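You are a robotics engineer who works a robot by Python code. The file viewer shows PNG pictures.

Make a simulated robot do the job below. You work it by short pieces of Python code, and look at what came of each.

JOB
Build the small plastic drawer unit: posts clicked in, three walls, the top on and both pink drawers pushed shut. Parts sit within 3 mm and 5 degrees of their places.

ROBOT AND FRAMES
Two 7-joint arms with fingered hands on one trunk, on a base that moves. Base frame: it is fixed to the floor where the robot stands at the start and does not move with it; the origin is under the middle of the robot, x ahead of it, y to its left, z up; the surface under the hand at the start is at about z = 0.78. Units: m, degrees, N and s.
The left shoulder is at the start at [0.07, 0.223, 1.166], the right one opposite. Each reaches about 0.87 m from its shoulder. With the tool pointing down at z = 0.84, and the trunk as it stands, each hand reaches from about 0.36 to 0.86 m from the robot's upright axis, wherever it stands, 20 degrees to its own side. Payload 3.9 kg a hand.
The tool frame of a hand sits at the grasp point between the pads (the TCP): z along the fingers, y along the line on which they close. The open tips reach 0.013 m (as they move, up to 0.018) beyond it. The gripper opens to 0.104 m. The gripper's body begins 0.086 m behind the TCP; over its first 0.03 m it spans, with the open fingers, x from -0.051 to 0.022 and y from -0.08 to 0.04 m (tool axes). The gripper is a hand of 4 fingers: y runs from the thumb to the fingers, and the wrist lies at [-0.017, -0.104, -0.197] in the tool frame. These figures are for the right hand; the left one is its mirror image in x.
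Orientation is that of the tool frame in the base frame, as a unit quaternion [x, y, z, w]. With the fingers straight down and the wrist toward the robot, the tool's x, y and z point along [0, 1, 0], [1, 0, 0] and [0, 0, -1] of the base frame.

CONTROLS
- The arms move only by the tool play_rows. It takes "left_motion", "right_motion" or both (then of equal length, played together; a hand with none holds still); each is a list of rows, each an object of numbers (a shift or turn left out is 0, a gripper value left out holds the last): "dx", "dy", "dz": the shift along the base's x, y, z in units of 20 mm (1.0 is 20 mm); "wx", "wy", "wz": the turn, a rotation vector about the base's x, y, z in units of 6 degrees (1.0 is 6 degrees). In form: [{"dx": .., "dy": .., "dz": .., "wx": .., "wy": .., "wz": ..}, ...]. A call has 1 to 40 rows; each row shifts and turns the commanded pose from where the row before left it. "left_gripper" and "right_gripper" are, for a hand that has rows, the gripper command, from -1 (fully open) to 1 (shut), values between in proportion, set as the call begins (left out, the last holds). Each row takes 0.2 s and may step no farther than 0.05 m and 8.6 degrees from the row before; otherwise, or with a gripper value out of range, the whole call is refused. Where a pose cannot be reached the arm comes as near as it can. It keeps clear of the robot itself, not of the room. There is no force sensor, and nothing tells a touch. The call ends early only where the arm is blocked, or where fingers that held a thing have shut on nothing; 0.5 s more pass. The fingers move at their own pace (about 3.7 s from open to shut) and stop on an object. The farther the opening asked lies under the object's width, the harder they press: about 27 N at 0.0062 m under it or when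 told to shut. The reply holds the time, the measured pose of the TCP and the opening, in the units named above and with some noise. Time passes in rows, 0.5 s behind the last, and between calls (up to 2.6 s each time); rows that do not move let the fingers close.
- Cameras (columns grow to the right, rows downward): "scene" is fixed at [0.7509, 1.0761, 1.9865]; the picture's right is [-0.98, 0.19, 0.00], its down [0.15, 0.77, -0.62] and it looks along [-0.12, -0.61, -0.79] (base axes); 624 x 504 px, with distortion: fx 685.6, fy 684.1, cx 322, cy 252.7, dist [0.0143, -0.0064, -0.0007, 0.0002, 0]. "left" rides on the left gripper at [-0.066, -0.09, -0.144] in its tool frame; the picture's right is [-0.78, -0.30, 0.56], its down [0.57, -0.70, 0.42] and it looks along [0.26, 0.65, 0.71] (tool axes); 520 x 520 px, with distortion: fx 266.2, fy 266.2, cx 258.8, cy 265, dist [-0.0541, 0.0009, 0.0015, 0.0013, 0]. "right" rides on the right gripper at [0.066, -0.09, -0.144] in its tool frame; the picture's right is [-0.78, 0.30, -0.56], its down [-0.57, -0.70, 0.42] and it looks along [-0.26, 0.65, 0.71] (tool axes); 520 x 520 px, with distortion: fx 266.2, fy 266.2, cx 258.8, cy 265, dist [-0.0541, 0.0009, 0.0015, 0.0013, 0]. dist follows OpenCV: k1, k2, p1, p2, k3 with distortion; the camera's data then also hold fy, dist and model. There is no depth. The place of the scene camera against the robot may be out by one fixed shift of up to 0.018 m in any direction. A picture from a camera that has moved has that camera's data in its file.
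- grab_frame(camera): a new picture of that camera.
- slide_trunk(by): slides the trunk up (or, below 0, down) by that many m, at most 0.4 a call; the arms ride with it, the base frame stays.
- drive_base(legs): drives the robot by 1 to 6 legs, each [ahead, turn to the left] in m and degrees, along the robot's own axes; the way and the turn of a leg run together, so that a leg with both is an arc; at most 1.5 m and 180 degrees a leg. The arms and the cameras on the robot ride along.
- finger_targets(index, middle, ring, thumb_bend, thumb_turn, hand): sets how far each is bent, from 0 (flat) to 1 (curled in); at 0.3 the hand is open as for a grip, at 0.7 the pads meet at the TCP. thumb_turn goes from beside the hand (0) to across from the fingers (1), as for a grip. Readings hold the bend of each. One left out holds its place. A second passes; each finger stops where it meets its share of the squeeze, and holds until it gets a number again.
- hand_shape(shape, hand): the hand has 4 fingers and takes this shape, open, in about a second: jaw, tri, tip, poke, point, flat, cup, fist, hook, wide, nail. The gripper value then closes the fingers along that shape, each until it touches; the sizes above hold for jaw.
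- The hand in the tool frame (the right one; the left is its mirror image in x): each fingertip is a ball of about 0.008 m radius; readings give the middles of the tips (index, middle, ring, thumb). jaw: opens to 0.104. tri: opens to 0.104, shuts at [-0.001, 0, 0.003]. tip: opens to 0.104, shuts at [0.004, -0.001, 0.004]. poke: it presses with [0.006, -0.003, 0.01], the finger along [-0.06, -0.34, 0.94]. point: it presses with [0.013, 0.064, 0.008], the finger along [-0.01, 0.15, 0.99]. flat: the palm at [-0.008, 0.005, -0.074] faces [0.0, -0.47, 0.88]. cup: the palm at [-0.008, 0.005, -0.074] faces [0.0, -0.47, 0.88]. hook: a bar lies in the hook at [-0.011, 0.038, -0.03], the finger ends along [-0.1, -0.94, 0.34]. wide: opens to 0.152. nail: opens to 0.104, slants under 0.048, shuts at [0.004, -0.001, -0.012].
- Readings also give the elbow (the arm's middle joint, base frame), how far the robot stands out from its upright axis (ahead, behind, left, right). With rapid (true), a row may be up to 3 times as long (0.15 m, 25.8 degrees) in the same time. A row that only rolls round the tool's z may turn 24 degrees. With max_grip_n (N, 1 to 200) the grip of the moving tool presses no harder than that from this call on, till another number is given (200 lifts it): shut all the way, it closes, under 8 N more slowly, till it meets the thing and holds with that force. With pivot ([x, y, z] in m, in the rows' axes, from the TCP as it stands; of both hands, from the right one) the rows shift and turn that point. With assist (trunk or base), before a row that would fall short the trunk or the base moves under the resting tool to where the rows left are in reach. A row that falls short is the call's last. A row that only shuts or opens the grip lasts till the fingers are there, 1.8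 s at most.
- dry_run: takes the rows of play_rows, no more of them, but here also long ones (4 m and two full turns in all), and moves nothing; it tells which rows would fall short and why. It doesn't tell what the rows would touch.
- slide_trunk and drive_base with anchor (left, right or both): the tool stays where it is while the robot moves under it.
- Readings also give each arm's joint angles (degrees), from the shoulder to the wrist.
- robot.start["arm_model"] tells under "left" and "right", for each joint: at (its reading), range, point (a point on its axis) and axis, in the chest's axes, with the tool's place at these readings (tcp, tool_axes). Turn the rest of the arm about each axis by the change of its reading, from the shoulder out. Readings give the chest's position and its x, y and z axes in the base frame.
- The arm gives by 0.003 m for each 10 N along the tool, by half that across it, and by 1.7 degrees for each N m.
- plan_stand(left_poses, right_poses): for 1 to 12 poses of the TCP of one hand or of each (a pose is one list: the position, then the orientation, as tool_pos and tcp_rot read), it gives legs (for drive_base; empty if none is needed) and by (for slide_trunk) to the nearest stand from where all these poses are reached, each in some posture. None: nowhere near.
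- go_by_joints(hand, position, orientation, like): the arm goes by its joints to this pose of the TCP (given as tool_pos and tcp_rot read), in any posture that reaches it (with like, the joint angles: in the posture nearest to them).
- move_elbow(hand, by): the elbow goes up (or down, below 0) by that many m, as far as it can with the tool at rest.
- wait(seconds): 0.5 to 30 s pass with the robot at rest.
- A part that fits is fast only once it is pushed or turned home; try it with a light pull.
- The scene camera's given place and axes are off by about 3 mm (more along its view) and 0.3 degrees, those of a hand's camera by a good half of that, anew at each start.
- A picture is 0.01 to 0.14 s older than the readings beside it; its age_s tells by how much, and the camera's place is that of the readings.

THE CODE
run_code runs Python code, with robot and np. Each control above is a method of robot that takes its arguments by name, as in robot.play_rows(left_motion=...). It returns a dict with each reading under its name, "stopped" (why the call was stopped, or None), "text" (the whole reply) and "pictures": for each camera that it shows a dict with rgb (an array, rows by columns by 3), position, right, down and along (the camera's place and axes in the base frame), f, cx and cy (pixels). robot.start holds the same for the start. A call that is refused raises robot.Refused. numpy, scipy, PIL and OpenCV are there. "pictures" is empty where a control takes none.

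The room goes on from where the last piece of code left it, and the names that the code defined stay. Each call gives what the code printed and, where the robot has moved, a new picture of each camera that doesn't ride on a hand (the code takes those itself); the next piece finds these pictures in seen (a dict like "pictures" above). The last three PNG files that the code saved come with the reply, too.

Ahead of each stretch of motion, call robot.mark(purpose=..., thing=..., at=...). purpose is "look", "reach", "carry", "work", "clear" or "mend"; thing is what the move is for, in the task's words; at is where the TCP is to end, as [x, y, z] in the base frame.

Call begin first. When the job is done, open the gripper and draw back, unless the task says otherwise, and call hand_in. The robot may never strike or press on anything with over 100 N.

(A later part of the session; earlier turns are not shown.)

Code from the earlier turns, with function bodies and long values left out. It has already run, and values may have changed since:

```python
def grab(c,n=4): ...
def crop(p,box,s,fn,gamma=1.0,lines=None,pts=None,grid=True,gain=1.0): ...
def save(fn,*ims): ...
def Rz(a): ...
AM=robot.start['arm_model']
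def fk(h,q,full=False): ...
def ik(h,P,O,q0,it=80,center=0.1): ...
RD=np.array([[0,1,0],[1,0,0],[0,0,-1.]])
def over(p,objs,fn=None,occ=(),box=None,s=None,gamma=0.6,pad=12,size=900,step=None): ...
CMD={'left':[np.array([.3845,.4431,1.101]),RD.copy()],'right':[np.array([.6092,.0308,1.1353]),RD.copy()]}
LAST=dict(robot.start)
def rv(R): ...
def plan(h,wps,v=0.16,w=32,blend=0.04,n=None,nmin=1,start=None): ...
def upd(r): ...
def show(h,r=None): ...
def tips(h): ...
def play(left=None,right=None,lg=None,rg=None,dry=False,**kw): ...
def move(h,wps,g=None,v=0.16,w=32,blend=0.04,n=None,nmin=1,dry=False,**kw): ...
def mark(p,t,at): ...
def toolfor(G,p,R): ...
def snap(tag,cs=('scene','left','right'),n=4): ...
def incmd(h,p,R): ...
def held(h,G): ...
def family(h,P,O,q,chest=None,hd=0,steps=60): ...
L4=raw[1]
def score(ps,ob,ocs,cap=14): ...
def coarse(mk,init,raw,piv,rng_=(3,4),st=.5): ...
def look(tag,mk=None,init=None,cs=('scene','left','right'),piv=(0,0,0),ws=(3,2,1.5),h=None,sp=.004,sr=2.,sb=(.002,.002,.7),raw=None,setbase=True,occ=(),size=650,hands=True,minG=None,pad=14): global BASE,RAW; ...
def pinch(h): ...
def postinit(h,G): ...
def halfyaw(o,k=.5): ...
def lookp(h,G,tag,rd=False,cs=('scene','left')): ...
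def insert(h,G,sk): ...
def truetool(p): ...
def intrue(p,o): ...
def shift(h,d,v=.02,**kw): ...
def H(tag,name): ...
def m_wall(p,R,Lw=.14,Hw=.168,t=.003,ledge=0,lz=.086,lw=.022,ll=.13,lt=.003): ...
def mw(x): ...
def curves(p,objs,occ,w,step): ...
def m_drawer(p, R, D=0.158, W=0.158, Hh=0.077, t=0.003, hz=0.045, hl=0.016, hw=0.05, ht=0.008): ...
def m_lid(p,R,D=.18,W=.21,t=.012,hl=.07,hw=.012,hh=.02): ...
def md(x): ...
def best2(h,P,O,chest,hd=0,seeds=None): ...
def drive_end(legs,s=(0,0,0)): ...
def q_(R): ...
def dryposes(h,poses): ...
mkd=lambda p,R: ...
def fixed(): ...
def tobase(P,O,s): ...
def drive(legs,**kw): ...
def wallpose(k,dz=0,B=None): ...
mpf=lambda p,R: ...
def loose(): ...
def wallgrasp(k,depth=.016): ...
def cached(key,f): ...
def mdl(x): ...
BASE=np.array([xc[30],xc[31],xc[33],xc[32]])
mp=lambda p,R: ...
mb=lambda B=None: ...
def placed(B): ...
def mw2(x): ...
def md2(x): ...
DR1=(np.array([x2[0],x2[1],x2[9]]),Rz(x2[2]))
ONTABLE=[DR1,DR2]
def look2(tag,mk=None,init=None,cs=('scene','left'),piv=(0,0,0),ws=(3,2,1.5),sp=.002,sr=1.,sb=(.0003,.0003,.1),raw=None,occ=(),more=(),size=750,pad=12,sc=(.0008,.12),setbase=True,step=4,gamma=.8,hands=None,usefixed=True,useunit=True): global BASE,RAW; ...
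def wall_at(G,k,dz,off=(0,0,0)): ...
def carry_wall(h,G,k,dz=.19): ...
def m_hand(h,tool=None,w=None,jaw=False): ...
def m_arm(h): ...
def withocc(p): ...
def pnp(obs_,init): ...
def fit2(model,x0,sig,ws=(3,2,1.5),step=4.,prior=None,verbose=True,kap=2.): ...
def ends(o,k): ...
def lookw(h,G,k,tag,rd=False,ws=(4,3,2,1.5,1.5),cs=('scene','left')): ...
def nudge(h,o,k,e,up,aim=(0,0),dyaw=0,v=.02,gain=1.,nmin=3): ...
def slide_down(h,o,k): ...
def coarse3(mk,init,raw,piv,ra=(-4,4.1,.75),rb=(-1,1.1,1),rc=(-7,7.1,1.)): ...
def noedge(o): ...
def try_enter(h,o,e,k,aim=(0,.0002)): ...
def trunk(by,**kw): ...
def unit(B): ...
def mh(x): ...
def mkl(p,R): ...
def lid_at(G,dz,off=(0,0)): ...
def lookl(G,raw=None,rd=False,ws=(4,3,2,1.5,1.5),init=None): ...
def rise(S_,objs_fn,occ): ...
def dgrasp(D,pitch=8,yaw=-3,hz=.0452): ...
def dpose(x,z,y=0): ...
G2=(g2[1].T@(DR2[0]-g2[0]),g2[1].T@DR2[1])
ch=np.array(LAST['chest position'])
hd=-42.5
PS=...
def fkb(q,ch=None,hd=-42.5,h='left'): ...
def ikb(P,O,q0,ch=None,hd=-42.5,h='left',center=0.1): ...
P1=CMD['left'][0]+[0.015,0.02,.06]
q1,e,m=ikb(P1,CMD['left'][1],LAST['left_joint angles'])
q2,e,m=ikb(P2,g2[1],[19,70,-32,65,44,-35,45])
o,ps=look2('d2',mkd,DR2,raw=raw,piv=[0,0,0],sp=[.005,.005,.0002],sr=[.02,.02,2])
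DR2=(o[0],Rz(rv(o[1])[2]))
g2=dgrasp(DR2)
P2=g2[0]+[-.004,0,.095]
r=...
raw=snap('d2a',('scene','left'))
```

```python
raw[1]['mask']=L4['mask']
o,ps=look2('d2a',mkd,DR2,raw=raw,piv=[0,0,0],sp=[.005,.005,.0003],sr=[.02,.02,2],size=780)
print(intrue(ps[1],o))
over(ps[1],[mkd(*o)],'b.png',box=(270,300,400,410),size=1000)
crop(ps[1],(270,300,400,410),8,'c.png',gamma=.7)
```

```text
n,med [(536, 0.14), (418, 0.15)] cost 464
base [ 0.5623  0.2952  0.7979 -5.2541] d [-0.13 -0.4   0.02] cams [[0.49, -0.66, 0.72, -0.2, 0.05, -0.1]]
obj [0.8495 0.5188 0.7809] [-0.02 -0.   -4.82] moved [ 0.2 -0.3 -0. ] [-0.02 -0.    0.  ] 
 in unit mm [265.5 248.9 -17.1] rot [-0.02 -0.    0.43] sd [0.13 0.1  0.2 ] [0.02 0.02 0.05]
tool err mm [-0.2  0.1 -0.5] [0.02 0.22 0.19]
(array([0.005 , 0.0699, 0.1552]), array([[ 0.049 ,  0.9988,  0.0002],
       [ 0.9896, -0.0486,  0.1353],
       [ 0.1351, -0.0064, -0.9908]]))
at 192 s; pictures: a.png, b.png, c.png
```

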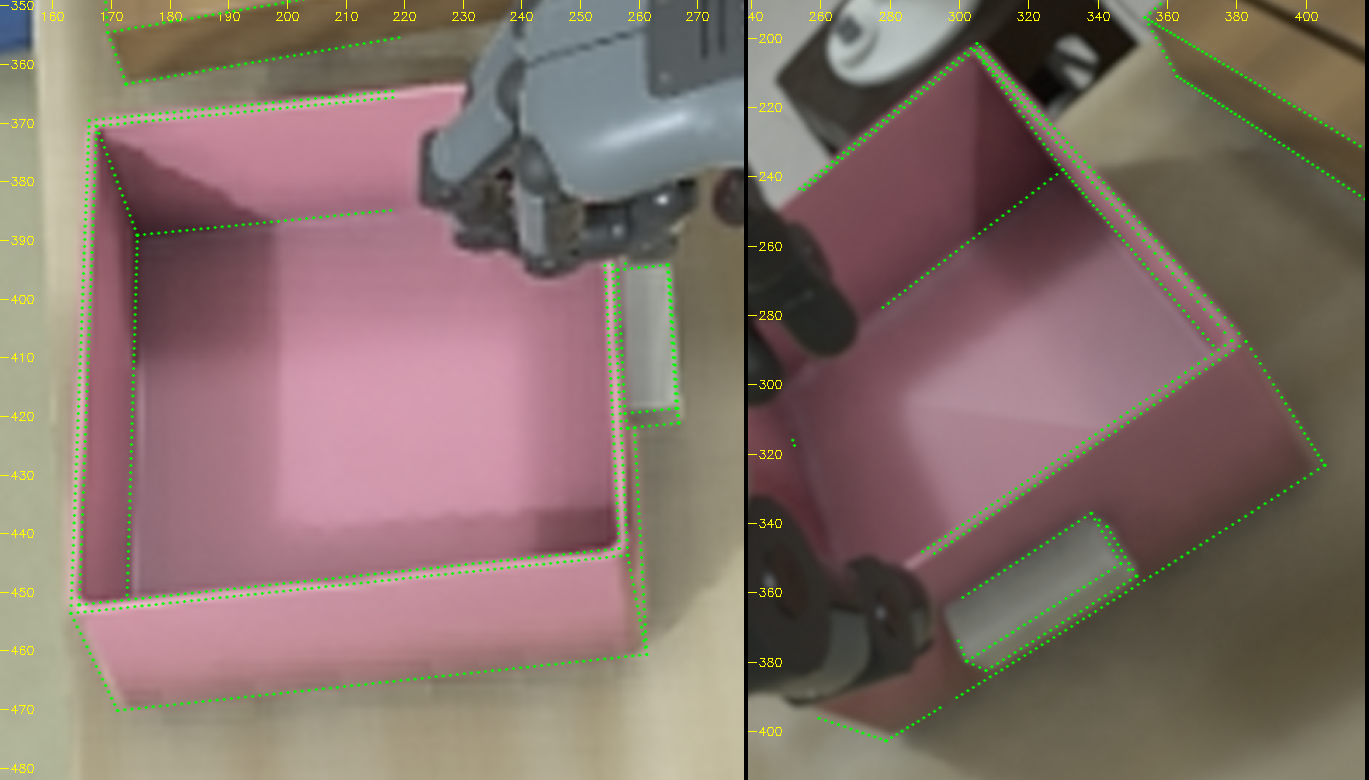

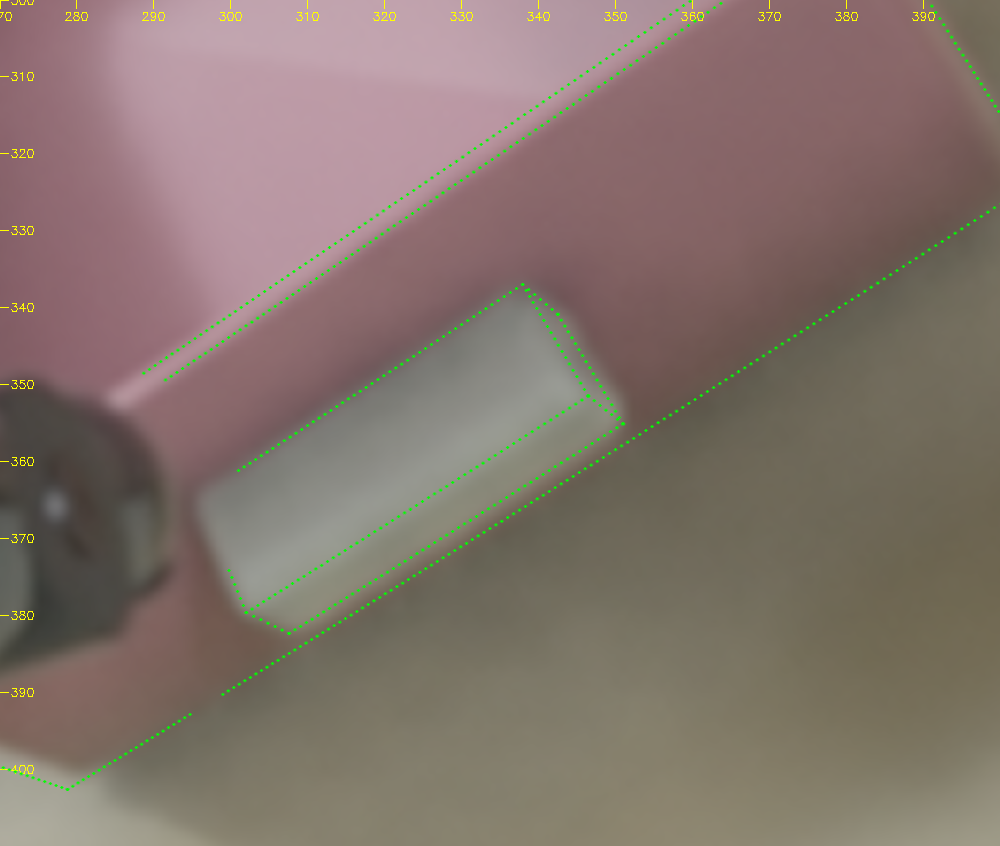

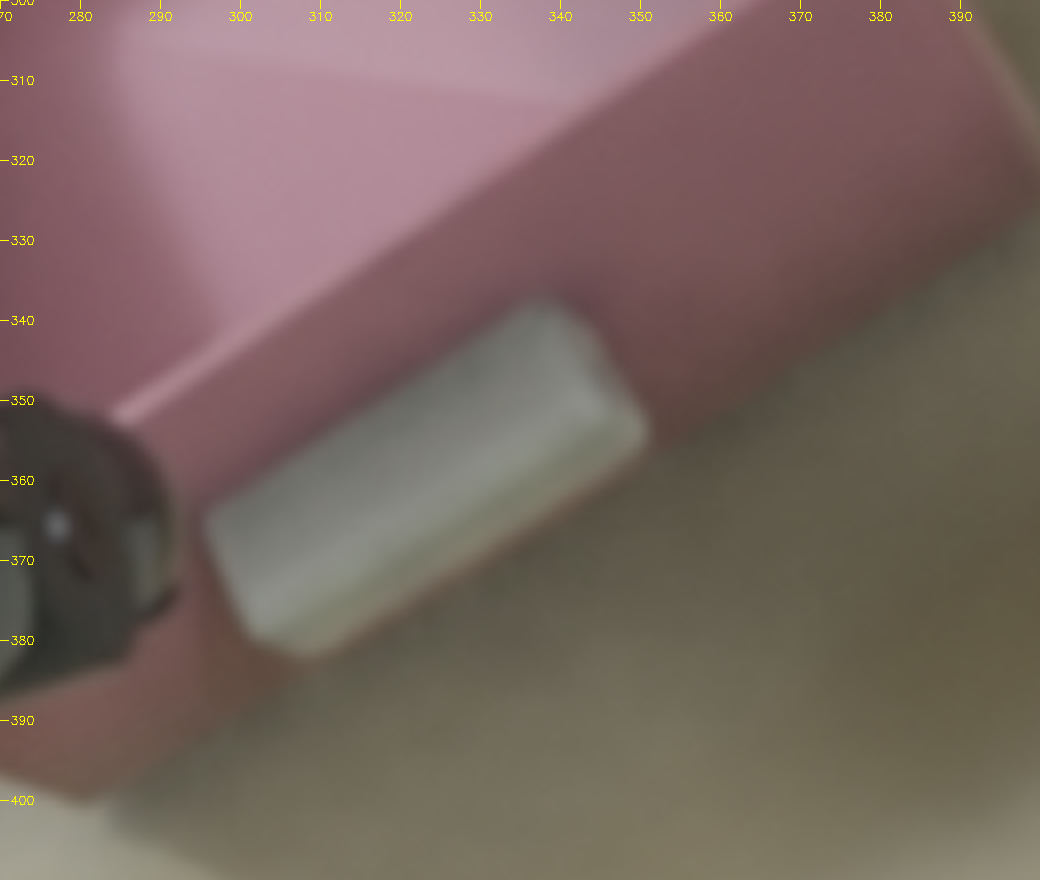

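```python
DR2=(o[0],Rz(rv(o[1])[2]));ONTABLE[1]=DR2;g2=dgrasp(DR2)
def ft(**kw):
    r=upd(robot.finger_targets(hand='left',**kw));tips('left');print('open',r['left_opening'],r['left_shape'],r['stopped']);return r
ft(ring=0.57)
move('left',[(g2[0]+[0,0,.045],g2[1]),g2],v=.12,blend=.02)
raw=snap('d2b',('scene','left'));raw[1]['mask']=L4['mask']
o,ps=look2('d2b',mkd,DR2,raw=raw,piv=[0,0,0],sp=[.003,.003,.0002],sr=[.02,.02,2],size=780)
G=intrue(ps[1],o);tp=np.array(LAST['left_fingertips']);print('tips in drawer frame',((tp-G[0])@G[1]*1000).round(1))
```

```text
left tips [[-0.009, 0.0302, 0.0048], [0.0109, 0.0294, 0.0036], [0.0298, 0.0052, -0.0268], [0.0004, -0.0324, 0.0029]] bend [0.53, 0.53, 0.79, 0.53, 1.0]
open 0.0472 fingers None
left t 195.9 pos [0.7637 0.5257 0.8309] err mm [-0.   0.2  0.2] deg [0.05 0.03 0.19] open 0.0469 q [24.1, 56.5, -35.9, 43.4, 44.6, -22.1, 39.5] stop None
n,med [(594, 0.13), (402, 0.22)] cost 490
base [ 0.5623  0.2952  0.7979 -5.2877] d [ 0.01  0.01 -0.03] cams [[0.34, -0.86, -0.4, -0.21, -0.02, 0.01]]
obj [0.8495 0.5188 0.7809] [-0.03  0.   -4.76] moved [-0.  0.  0.] [-0.03 -0.    0.06] 
 in unit mm [265.3 249.1 -17. ] rot [-0.03 -0.    0.53] sd [0.12 0.08 0.15] [0.02 0.02 0.05]
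tool err mm [-0.4 -0.2  0.5] [0.12 0.21 0.23]
tips in drawer frame [[ -56.3  -11.2   49.6]
 [ -56.3    8.8   50.7]
 [ -59.3   29.8   53.7]
 [-116.9    0.9   43.2]]
at 196 s; pictures: scene, a.png
```

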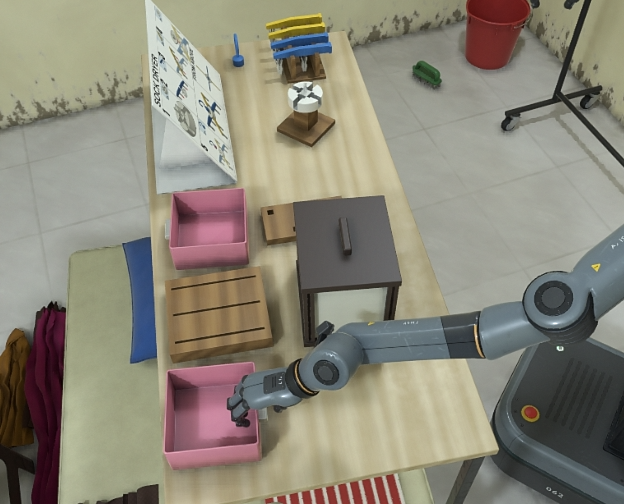

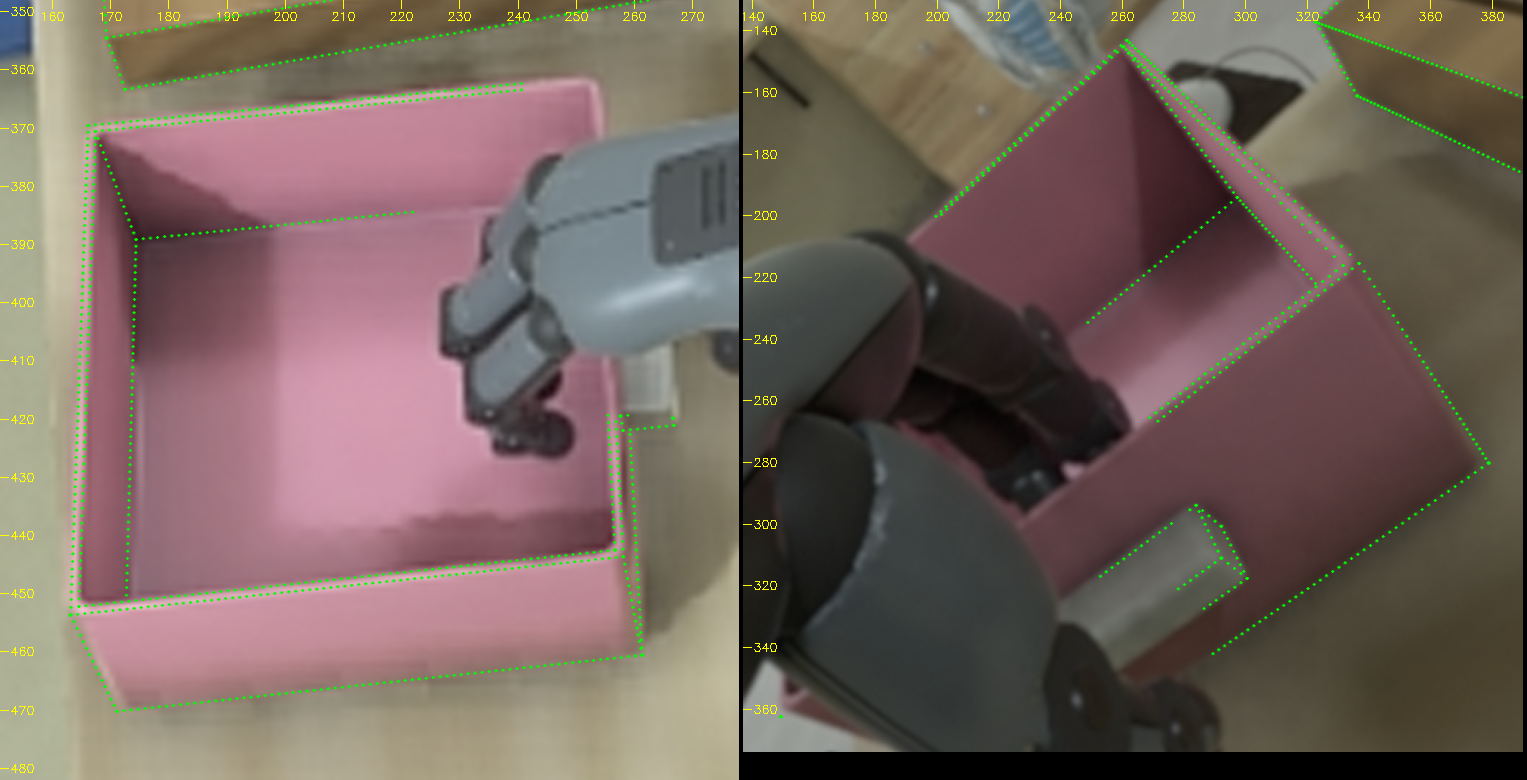

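```python
tips('left')
ft(index=0.72,middle=0.72,thumb_bend=0.72)
raw=snap('d2c',('scene','left'));raw[1]['mask']=L4['mask']
o,ps=look2('d2c',mkd,DR2,raw=raw,piv=[-.087,0,.045],sp=[.003,.003,.002],sr=[1,1,2],size=780)
G=intrue(ps[1],o);tp=np.array(LAST['left_fingertips']);print('tips in drawer frame',((tp-G[0])@G[1]*1000).round(1))
```

```text
left tips [[-0.009, 0.0302, 0.0048], [0.0109, 0.0294, 0.0036], [0.0318, 0.0258, 0.0001], [0.0001, -0.0312, 0.0029]] bend [0.53, 0.53, 0.56, 0.53, 1.0]
left tips [[-0.0075, 0.0182, 0.0051], [0.0109, 0.0175, 0.0047], [0.0318, 0.0258, 0.0001], [-0.0044, -0.0129, 0.0043]] bend [0.61, 0.63, 0.56, 0.7, 1.0]
open 0.0159 fingers None
n,med [(592, 0.13), (391, 0.19)] cost 472
base [ 0.5624  0.2953  0.7979 -5.2966] d [ 0.03  0.04 -0.01] cams [[0.24, -0.98, -0.05, -0.17, 0.04, -0.01]]
obj [0.8537 0.5196 0.7805] [-0.44 -0.01 -2.62] moved [ 4.1 -1.8 -0.4] [-0.44 -0.03  2.2 ] 
 in unit mm [269.4 250.3 -17.5] rot [-0.43 -0.03  2.67] sd [0.14 0.15 0.31] [0.07 0.08 0.05]
tool err mm [-0.5 -0.8  0.6] [0.1  0.26 0.17]
tips in drawer frame [[ -72.6   -8.6   48.2]
 [ -71.8    9.8   48.6]
 [ -62.3   29.9   54.5]
 [-103.2   -2.7   44.8]]
at 197 s; pictures: scene, a.png
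```

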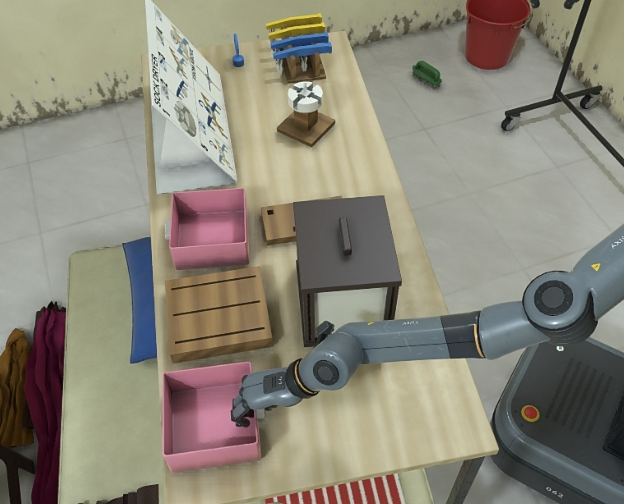

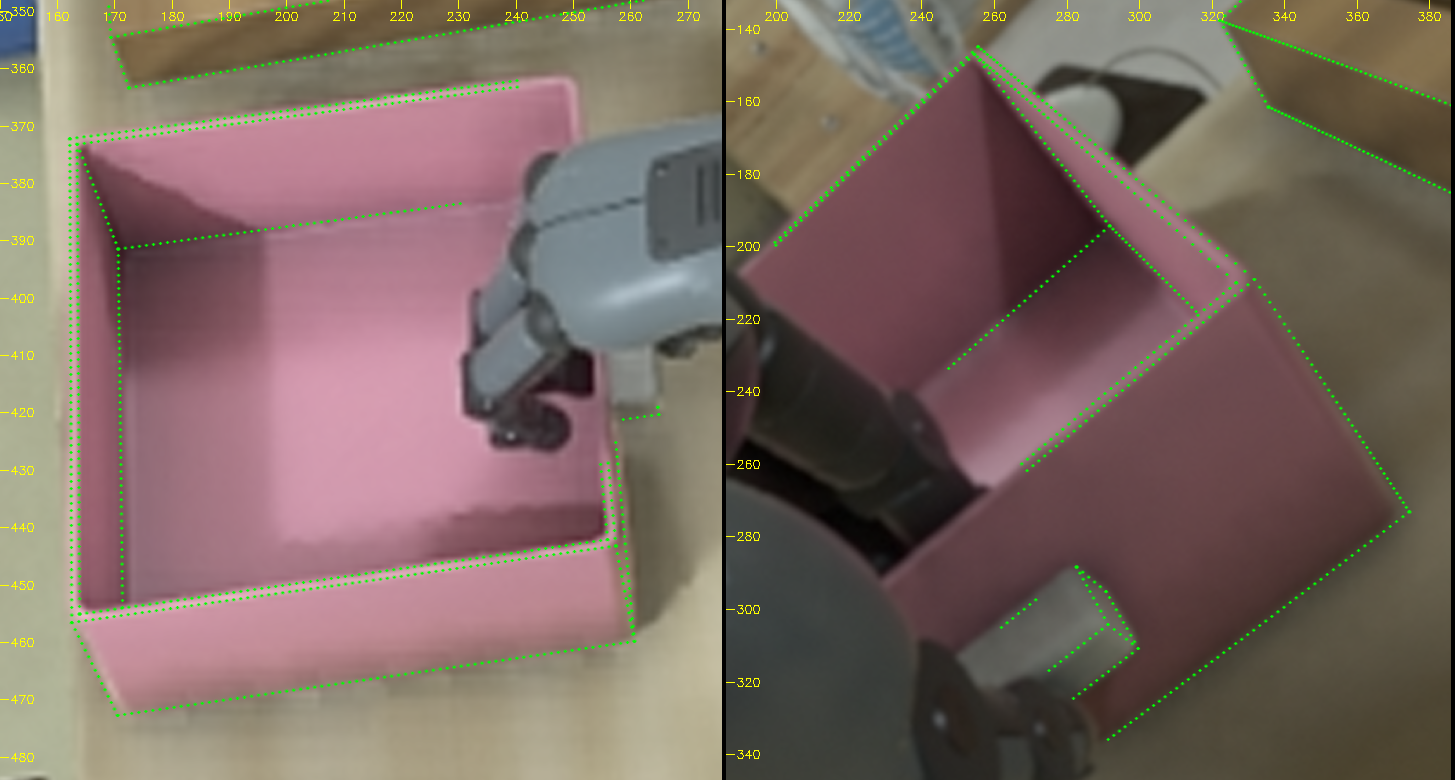

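```python
G2=incmd('left',*o);ONTABLE[:]=[DR1]
pre=toolfor(G2,*dpose(-.185,.005))
mark('carry','pink drawer',toolfor(G2,*dpose(-.05,.002))[0])
P=CMD['left'][0]
move('left',[P+[-.008,.002,.03],(np.array([.58,.54,.868]),pre[1])],v=.12,blend=.03)
tips('left')
raw=snap('d2d',('scene','left'));raw[1]['mask']=L4['mask']
o,ps=look2('d2d',mkd,held('left',G2),raw=raw,piv=[-.087,0,.045],sp=[.003,.003,.003],sr=[3,4,3],size=780,ws=(10,6,4,3,2,2))
G=intrue(ps[1],o);tp=np.array(LAST['left_fingertips']);print('tips in drawer frame',((tp-G[0])@G[1]*1000).round(1))
```

```text
left t 199.9 pos [0.5807 0.5404 0.8688] err mm [0.7 0.4 0.8] deg [0.13 0.15 0.2 ] open 0.0156 q [-28.0, 70.0, -8.6, 101.0, 10.8, -33.6, 77.2] stop None
left tips [[-0.0083, 0.0212, 0.0053], [0.0109, 0.0175, 0.0047], [0.0318, 0.0258, 0.0001], [-0.0059, -0.0109, 0.0044]] bend [0.59, 0.62, 0.56, 0.72, 0.98]
n,med [(640, 0.13), (573, 0.36)] cost 619
base [ 0.5622  0.2952  0.7979 -5.3263] d [-0.14 -0.04 -0.03] cams [[-1.99, -1.82, -0.71, -0.13, 0.1, -0.09]]
obj [0.6717 0.5379 0.8181] [-0.72  1.23 -0.27] moved [2.6 0.8 2.2] [-0.78  1.19  5.03] 
 in unit mm [ 86.5 251.8  20.2] rot [-0.78  1.19  5.06] sd [0.14 0.13 0.16] [0.08 0.06 0.05]
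tool err mm [0.9 0.6 3. ] [-0.05  0.26  0.18]
tips in drawer frame [[ -71.9  -10.3   48.8]
 [ -72.3    9.2   49.3]
 [ -61.3   28.4   55.5]
 [-102.9   -2.3   44.9]]
at 200 s; pictures: scene, a.png
```

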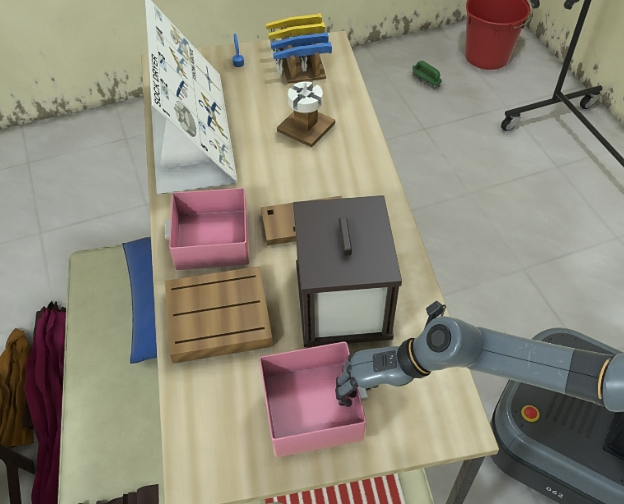

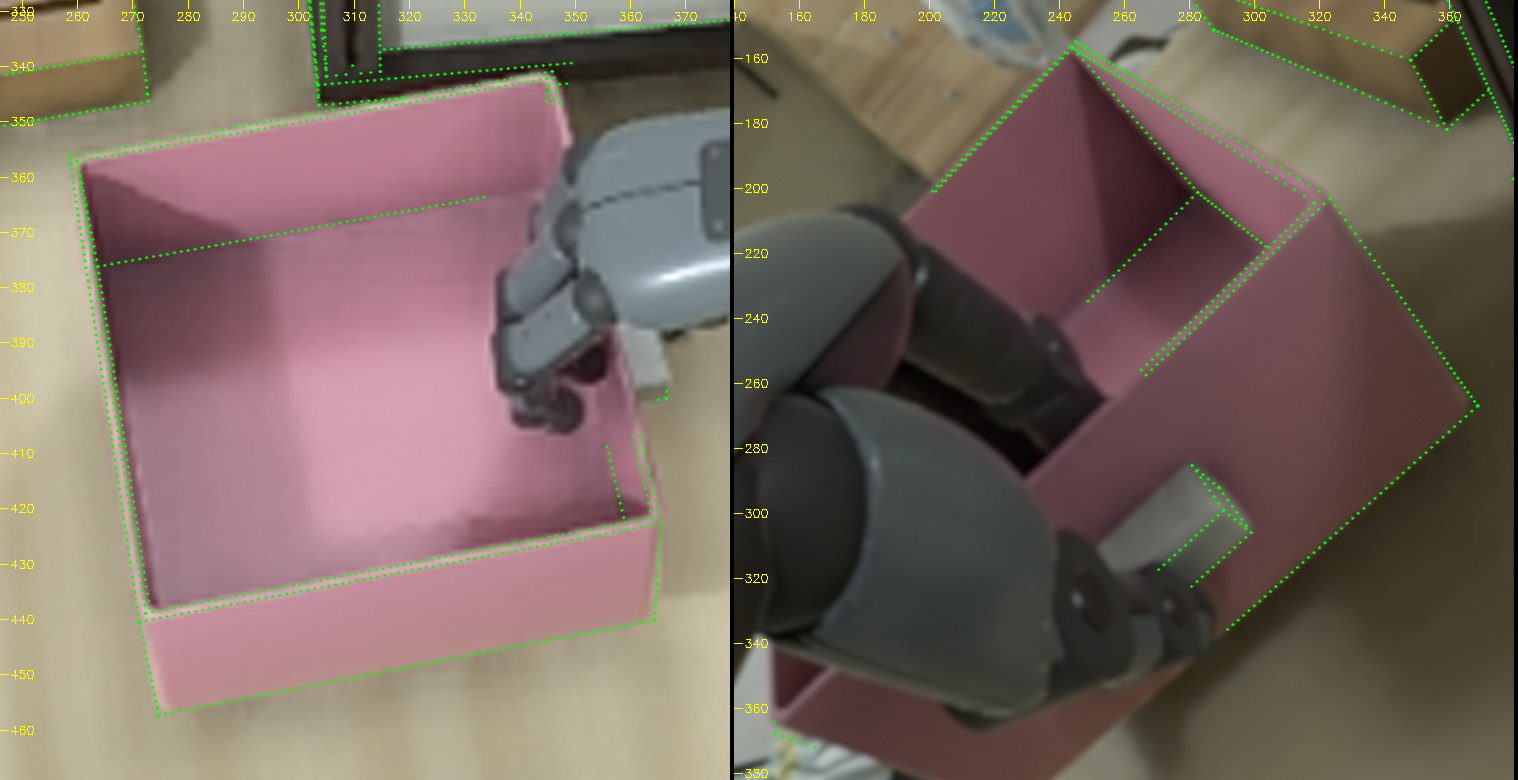

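```python
G2=G
trunk(0.13,anchor='left');tips('left')
def lookd(tag,G,sr=(2,3,3),ws=(6,4,3,2,2),**kw):
    raw=snap(tag,('scene','left'));raw[1]['mask']=MD
    o,ps=look2(tag,mkd,held('left',G),raw=raw,piv=[-.087,0,.045],sp=[.003,.003,.003],sr=list(sr),size=780,ws=ws,**kw)
    Gt=intrue(ps[1],o);tp=np.array(LAST['left_fingertips']);print('tips in drawer frame',((tp-Gt[0])@Gt[1]*1000).round(1).tolist())
    C=np.array([[.08,.08,0],[.08,-.08,0],[-.08,.08,0],[-.08,-.08,0],[.08,.08,.0765],[.08,-.08,.0765]]);print('corners in unit',(((o[0]+C@o[1].T)-BASE[:3])@Rz(BASE[3])*1000).round(1).tolist())
    return o,ps,Gt
MD=L4['mask']
o,ps,Gt=lookd('d2e',G2)
pre=toolfor(Gt,*dpose(-.192,.006))
wps=[toolfor(Gt,*dpose(-.205,.018,.235)),toolfor(Gt,*dpose(-.205,.008,.03)),pre]
ps_=plan('left',wps,v=.12,blend=.05)
for P,O in ps_[::2]: print(((P+O@Gt[0]-BASE[:3])@Rz(BASE[3])*1000).round())
play(left=ps_,dry=True)
```

```text
chest [-0.1299, 0.4123, 1.4147] [-0.87, 0.07] None
left t 202.3 pos [0.5804 0.5397 0.8681] err mm [ 0.4 -0.3  0.1] deg [-0.1   0.09  0.03] open 0.0156 q [-14.4, 49.5, -17.2, 75.3, -5.8, -22.3, 75.9] stop None
left tips [[-0.0083, 0.0212, 0.0053], [0.0109, 0.0175, 0.0047], [0.0318, 0.0258, 0.0001], [-0.0059, -0.0109, 0.0044]] bend [0.59, 0.62, 0.56, 0.72, 0.98]
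n,med [(639, 0.13), (577, 0.34)] cost 613
base [ 0.5622  0.2952  0.7979 -5.3219] d [-0.01 -0.01  0.  ] cams [[-1.28, -1.46, -0.68, -0.12, 0.06, -0.07]]
obj [0.6716 0.537  0.8168] [-0.81  1.41 -0.26] moved [ 0.9 -0.3  2. ] [-0.14  0.43  0.19] 
 in unit mm [ 86.5 250.9  18.9] rot [-0.88  1.37  5.06] sd [0.16 0.14 0.17] [0.08 0.06 0.06]
tool err mm [ 0.9 -0.2  1.9] [-0.14  0.18  0.09]
tips in drawer frame [[-72.0, -10.3, 48.8], [-72.3, 9.3, 49.3], [-61.3, 28.4, 55.6], [-102.9, -2.2, 44.7]]
corners in unit [[159.1, 337.6, 15.8], [173.2, 178.2, 18.0], [-0.3, 323.5, 19.7], [13.9, 164.2, 22.0], [160.8, 338.8, 92.2], [175.0, 179.5, 94.5]]
[ 80. 251.  17.]
[ 39. 248.  17.]
[ -7. 246.  17.]
[-53. 243.  18.]
[-99. 241.  18.]
[-145.  238.   18.]
[-189.  226.   18.]
[-205.  184.   15.]
[-205.  137.   13.]
[-205.   91.   11.]
[-204.   44.    9.]
[-194.    5.    6.]
24 every row is in reach
left fingertips at the last pose, as now bent (base frame): [[0.298, 0.311, 0.853], [0.3, 0.33, 0.854], [0.314, 0.348, 0.86], [0.269, 0.321, 0.85]]
at 202 s; pictures: scene, a.png
```

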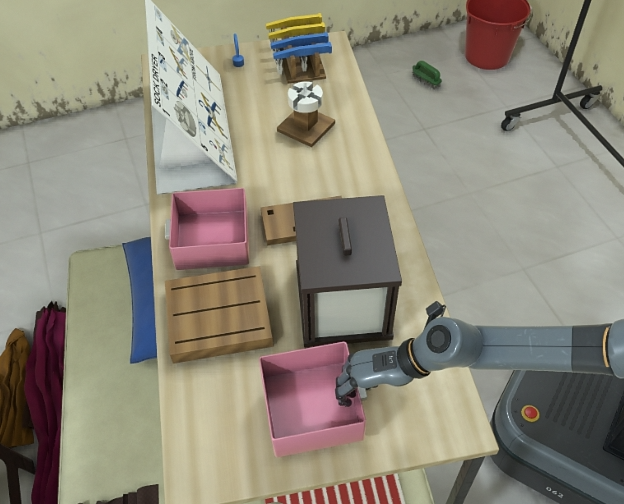

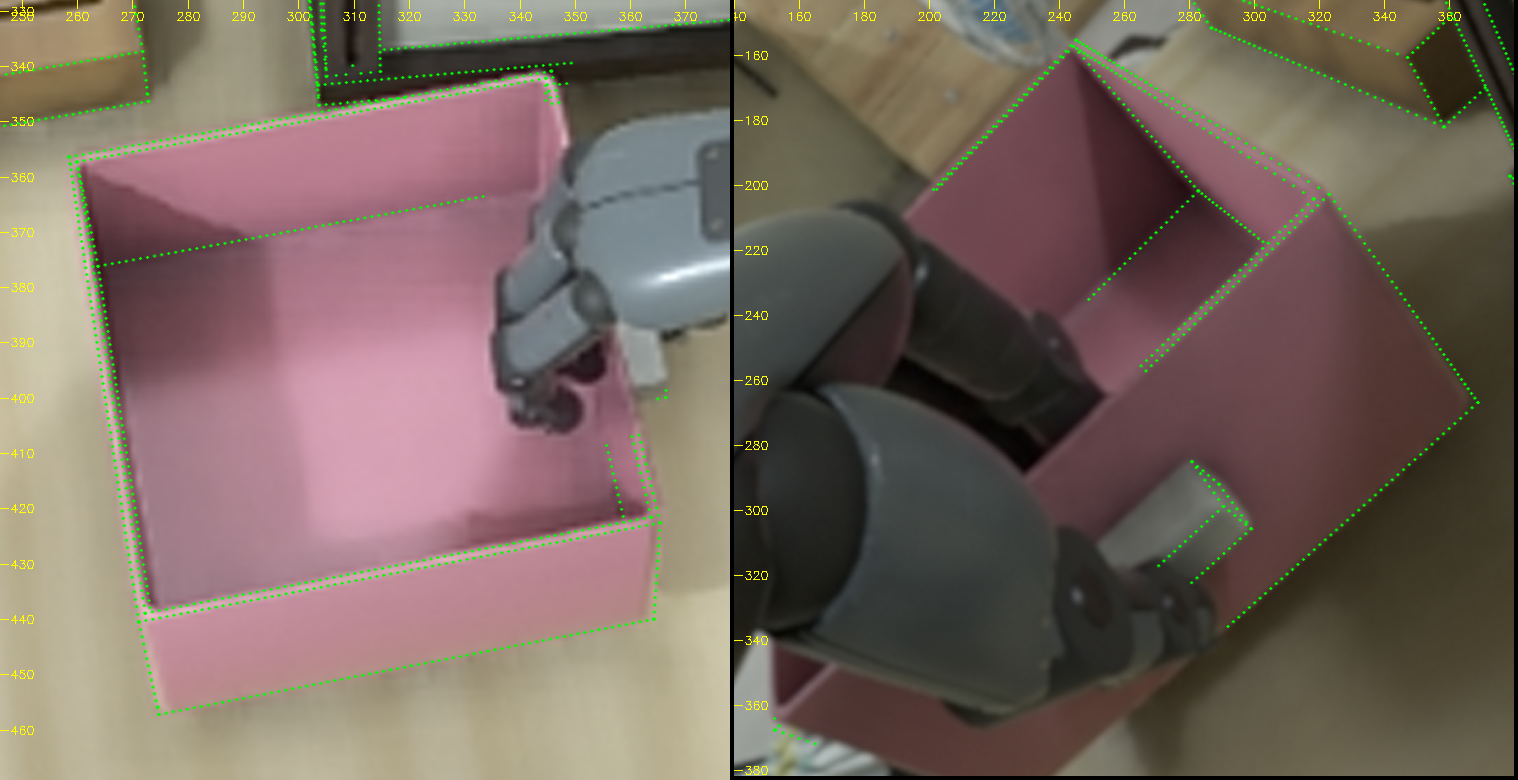

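```python
G2=Gt
pre=toolfor(G2,*dpose(-.184,.0055))
move('left',[toolfor(G2,*dpose(-.205,.018,.235)),toolfor(G2,*dpose(-.2,.008,.03)),pre],v=.12,blend=.05)
o,ps,Gt=lookd('d2f',G2)
crop(ps[1],(0,0,520,520),2.2,'b.png',gamma=.7)
```

```text
left t 207.6 pos [0.2883 0.3231 0.8553] err mm [0.7 0.6 1. ] deg [0.34 0.07 0.01] open 0.0156 q [-30.0, 11.9, -29.2, 97.1, -54.1, -46.5, 80.6] stop None
n,med [(602, 0.13), (593, 0.25)] cost 716
base [ 0.5626  0.2954  0.7979 -5.3036] d [0.33 0.16 0.02] cams [[1.37, 0.07, -0.04, -0.04, -0.15, -0.05]]
obj [0.379  0.3124 0.8038] [ 0.2  -0.26 -4.87] moved [-0.2 -0.7  0. ] [ 0.21 -0.25  0.45] 
 in unit mm [-184.3    0.     5.9] rot [ 0.21 -0.25  0.43] sd [0.21 0.2  0.22] [0.09 0.07 0.06]
tool err mm [-0.4 -0.2  0.2] [0.23 0.   0.15]
tips in drawer frame [[-73.8, -10.4, 47.8], [-72.4, 9.7, 49.3], [-61.3, 28.8, 55.6], [-103.1, -1.6, 44.9]]
corners in unit [[-104.9, 80.6, 6.6], [-103.7, -79.4, 6.0], [-264.9, 79.4, 5.9], [-263.7, -80.6, 5.3], [-105.2, 80.3, 83.1], [-104.0, -79.7, 82.5]]
at 208 s; pictures: scene, a.png, b.png
```

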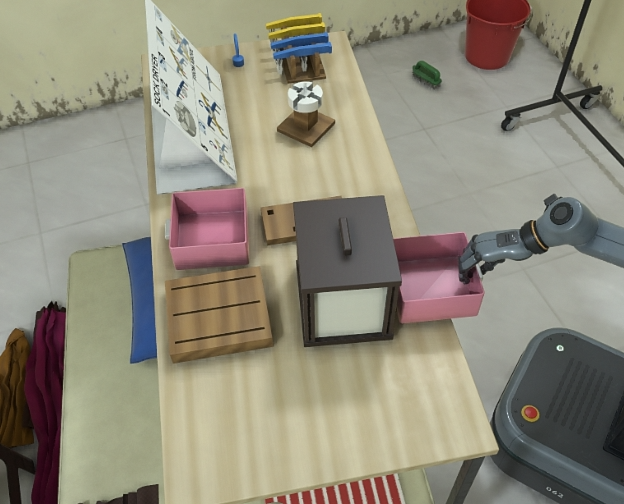

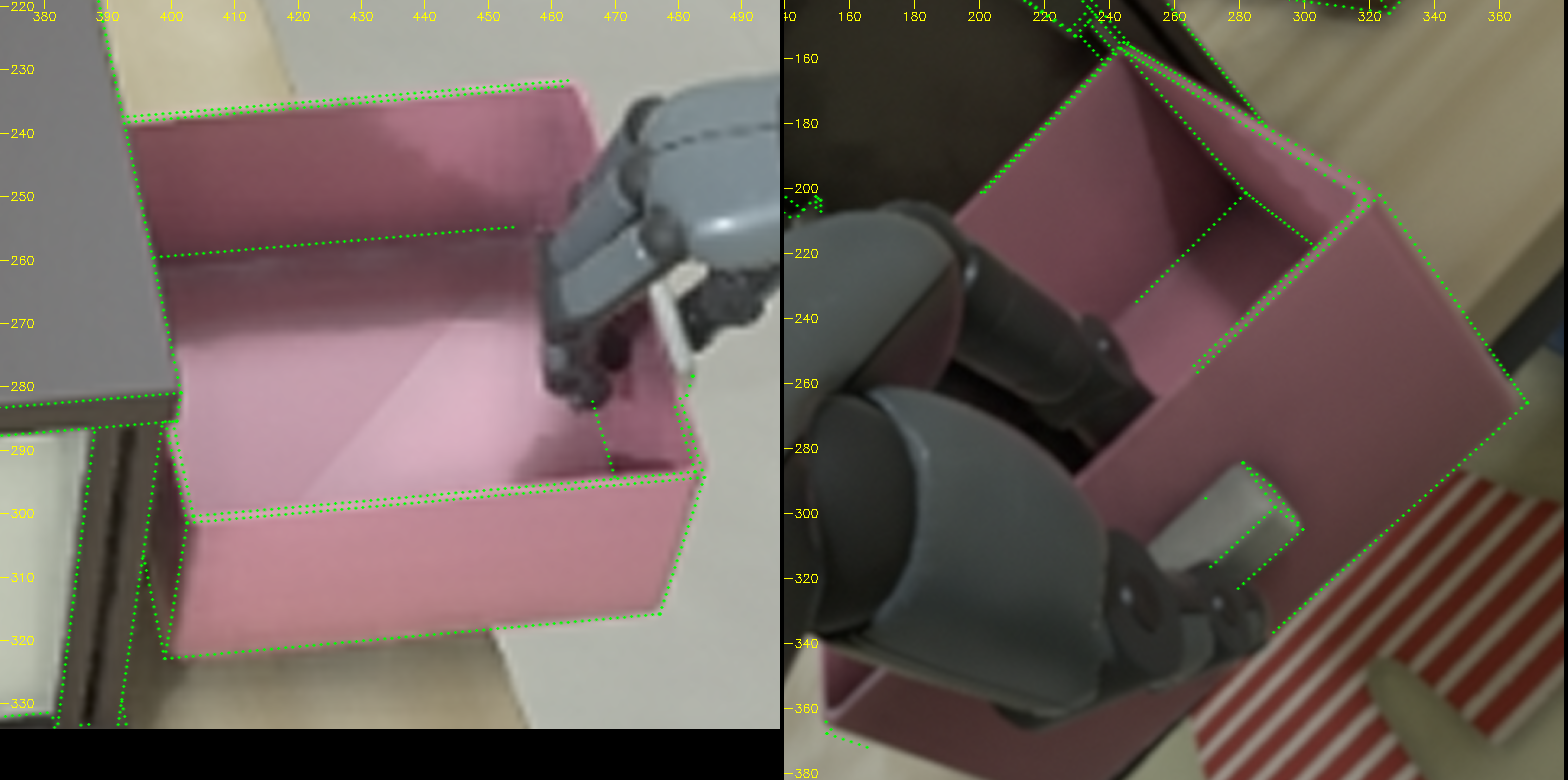

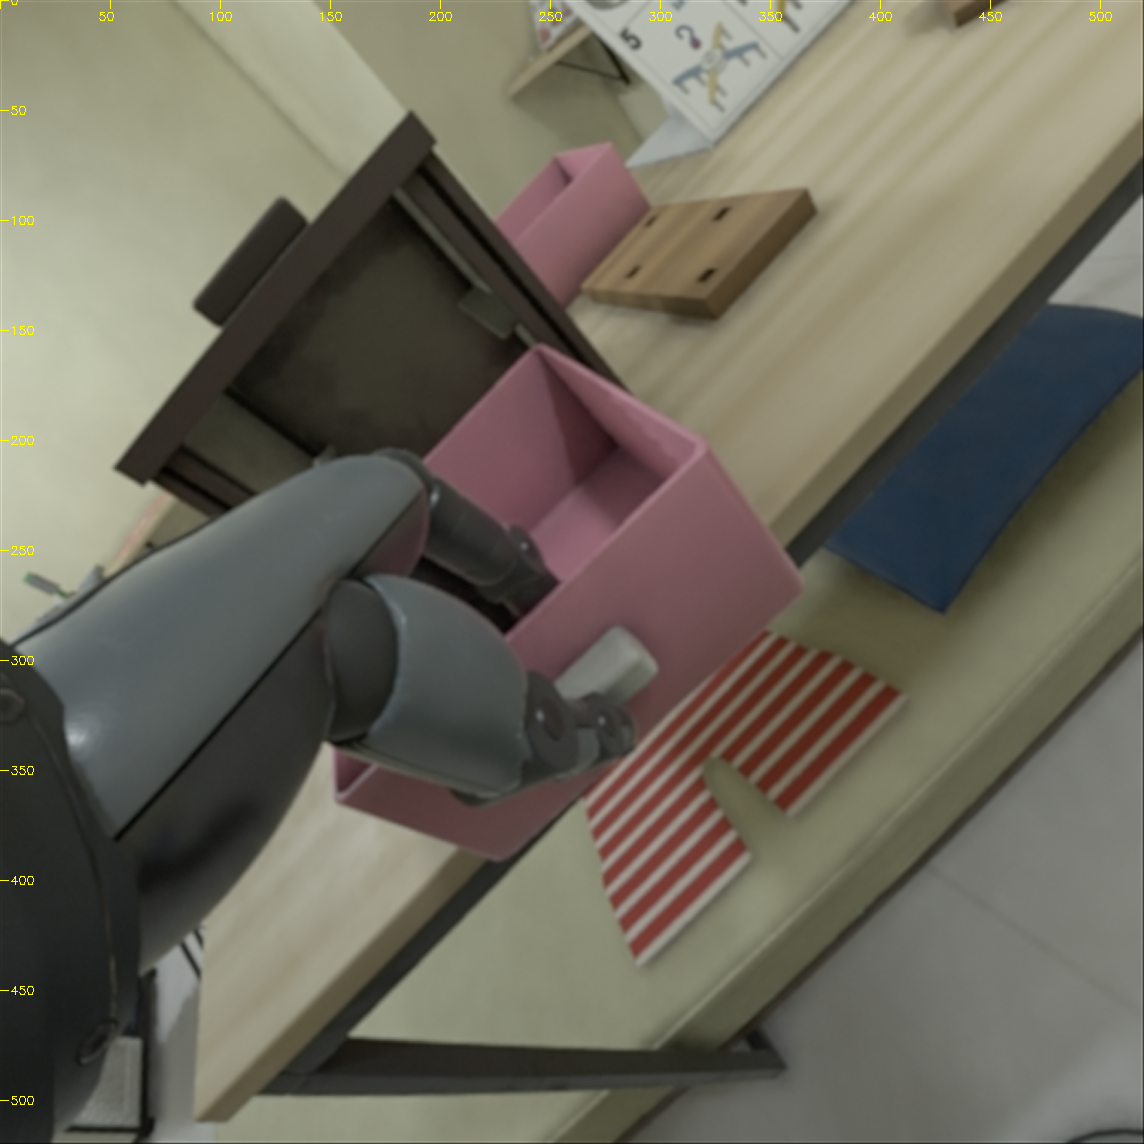

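```python
PF=ps[1]
p16=grab('left',16);PF16=dict(PF);PF16['rgb']=p16['rgb']
a=crop(PF16,(160,40,290,190),6,None,gamma=.6,gain=1.8)
b=over(PF16,unit(BASE)+[mkd(*o)],box=(160,40,290,190),s=6,gamma=.5)
save('a.png',a,b)
a=crop(PF16,(45,160,165,240),6.5,None,gamma=.6,gain=1.8)
b=over(PF16,unit(BASE)+[mkd(*o)],box=(45,160,165,240),s=6.5,gamma=.5)
save('b.png',a,b)
save('c.png',crop(PF16,(165,45,215,105),14,None,gamma=.7,gain=2),crop(PF16,(48,180,98,240),14,None,gamma=.7,gain=2))
```

```text
at 208 s; pictures: a.png, b.png, c.png
```

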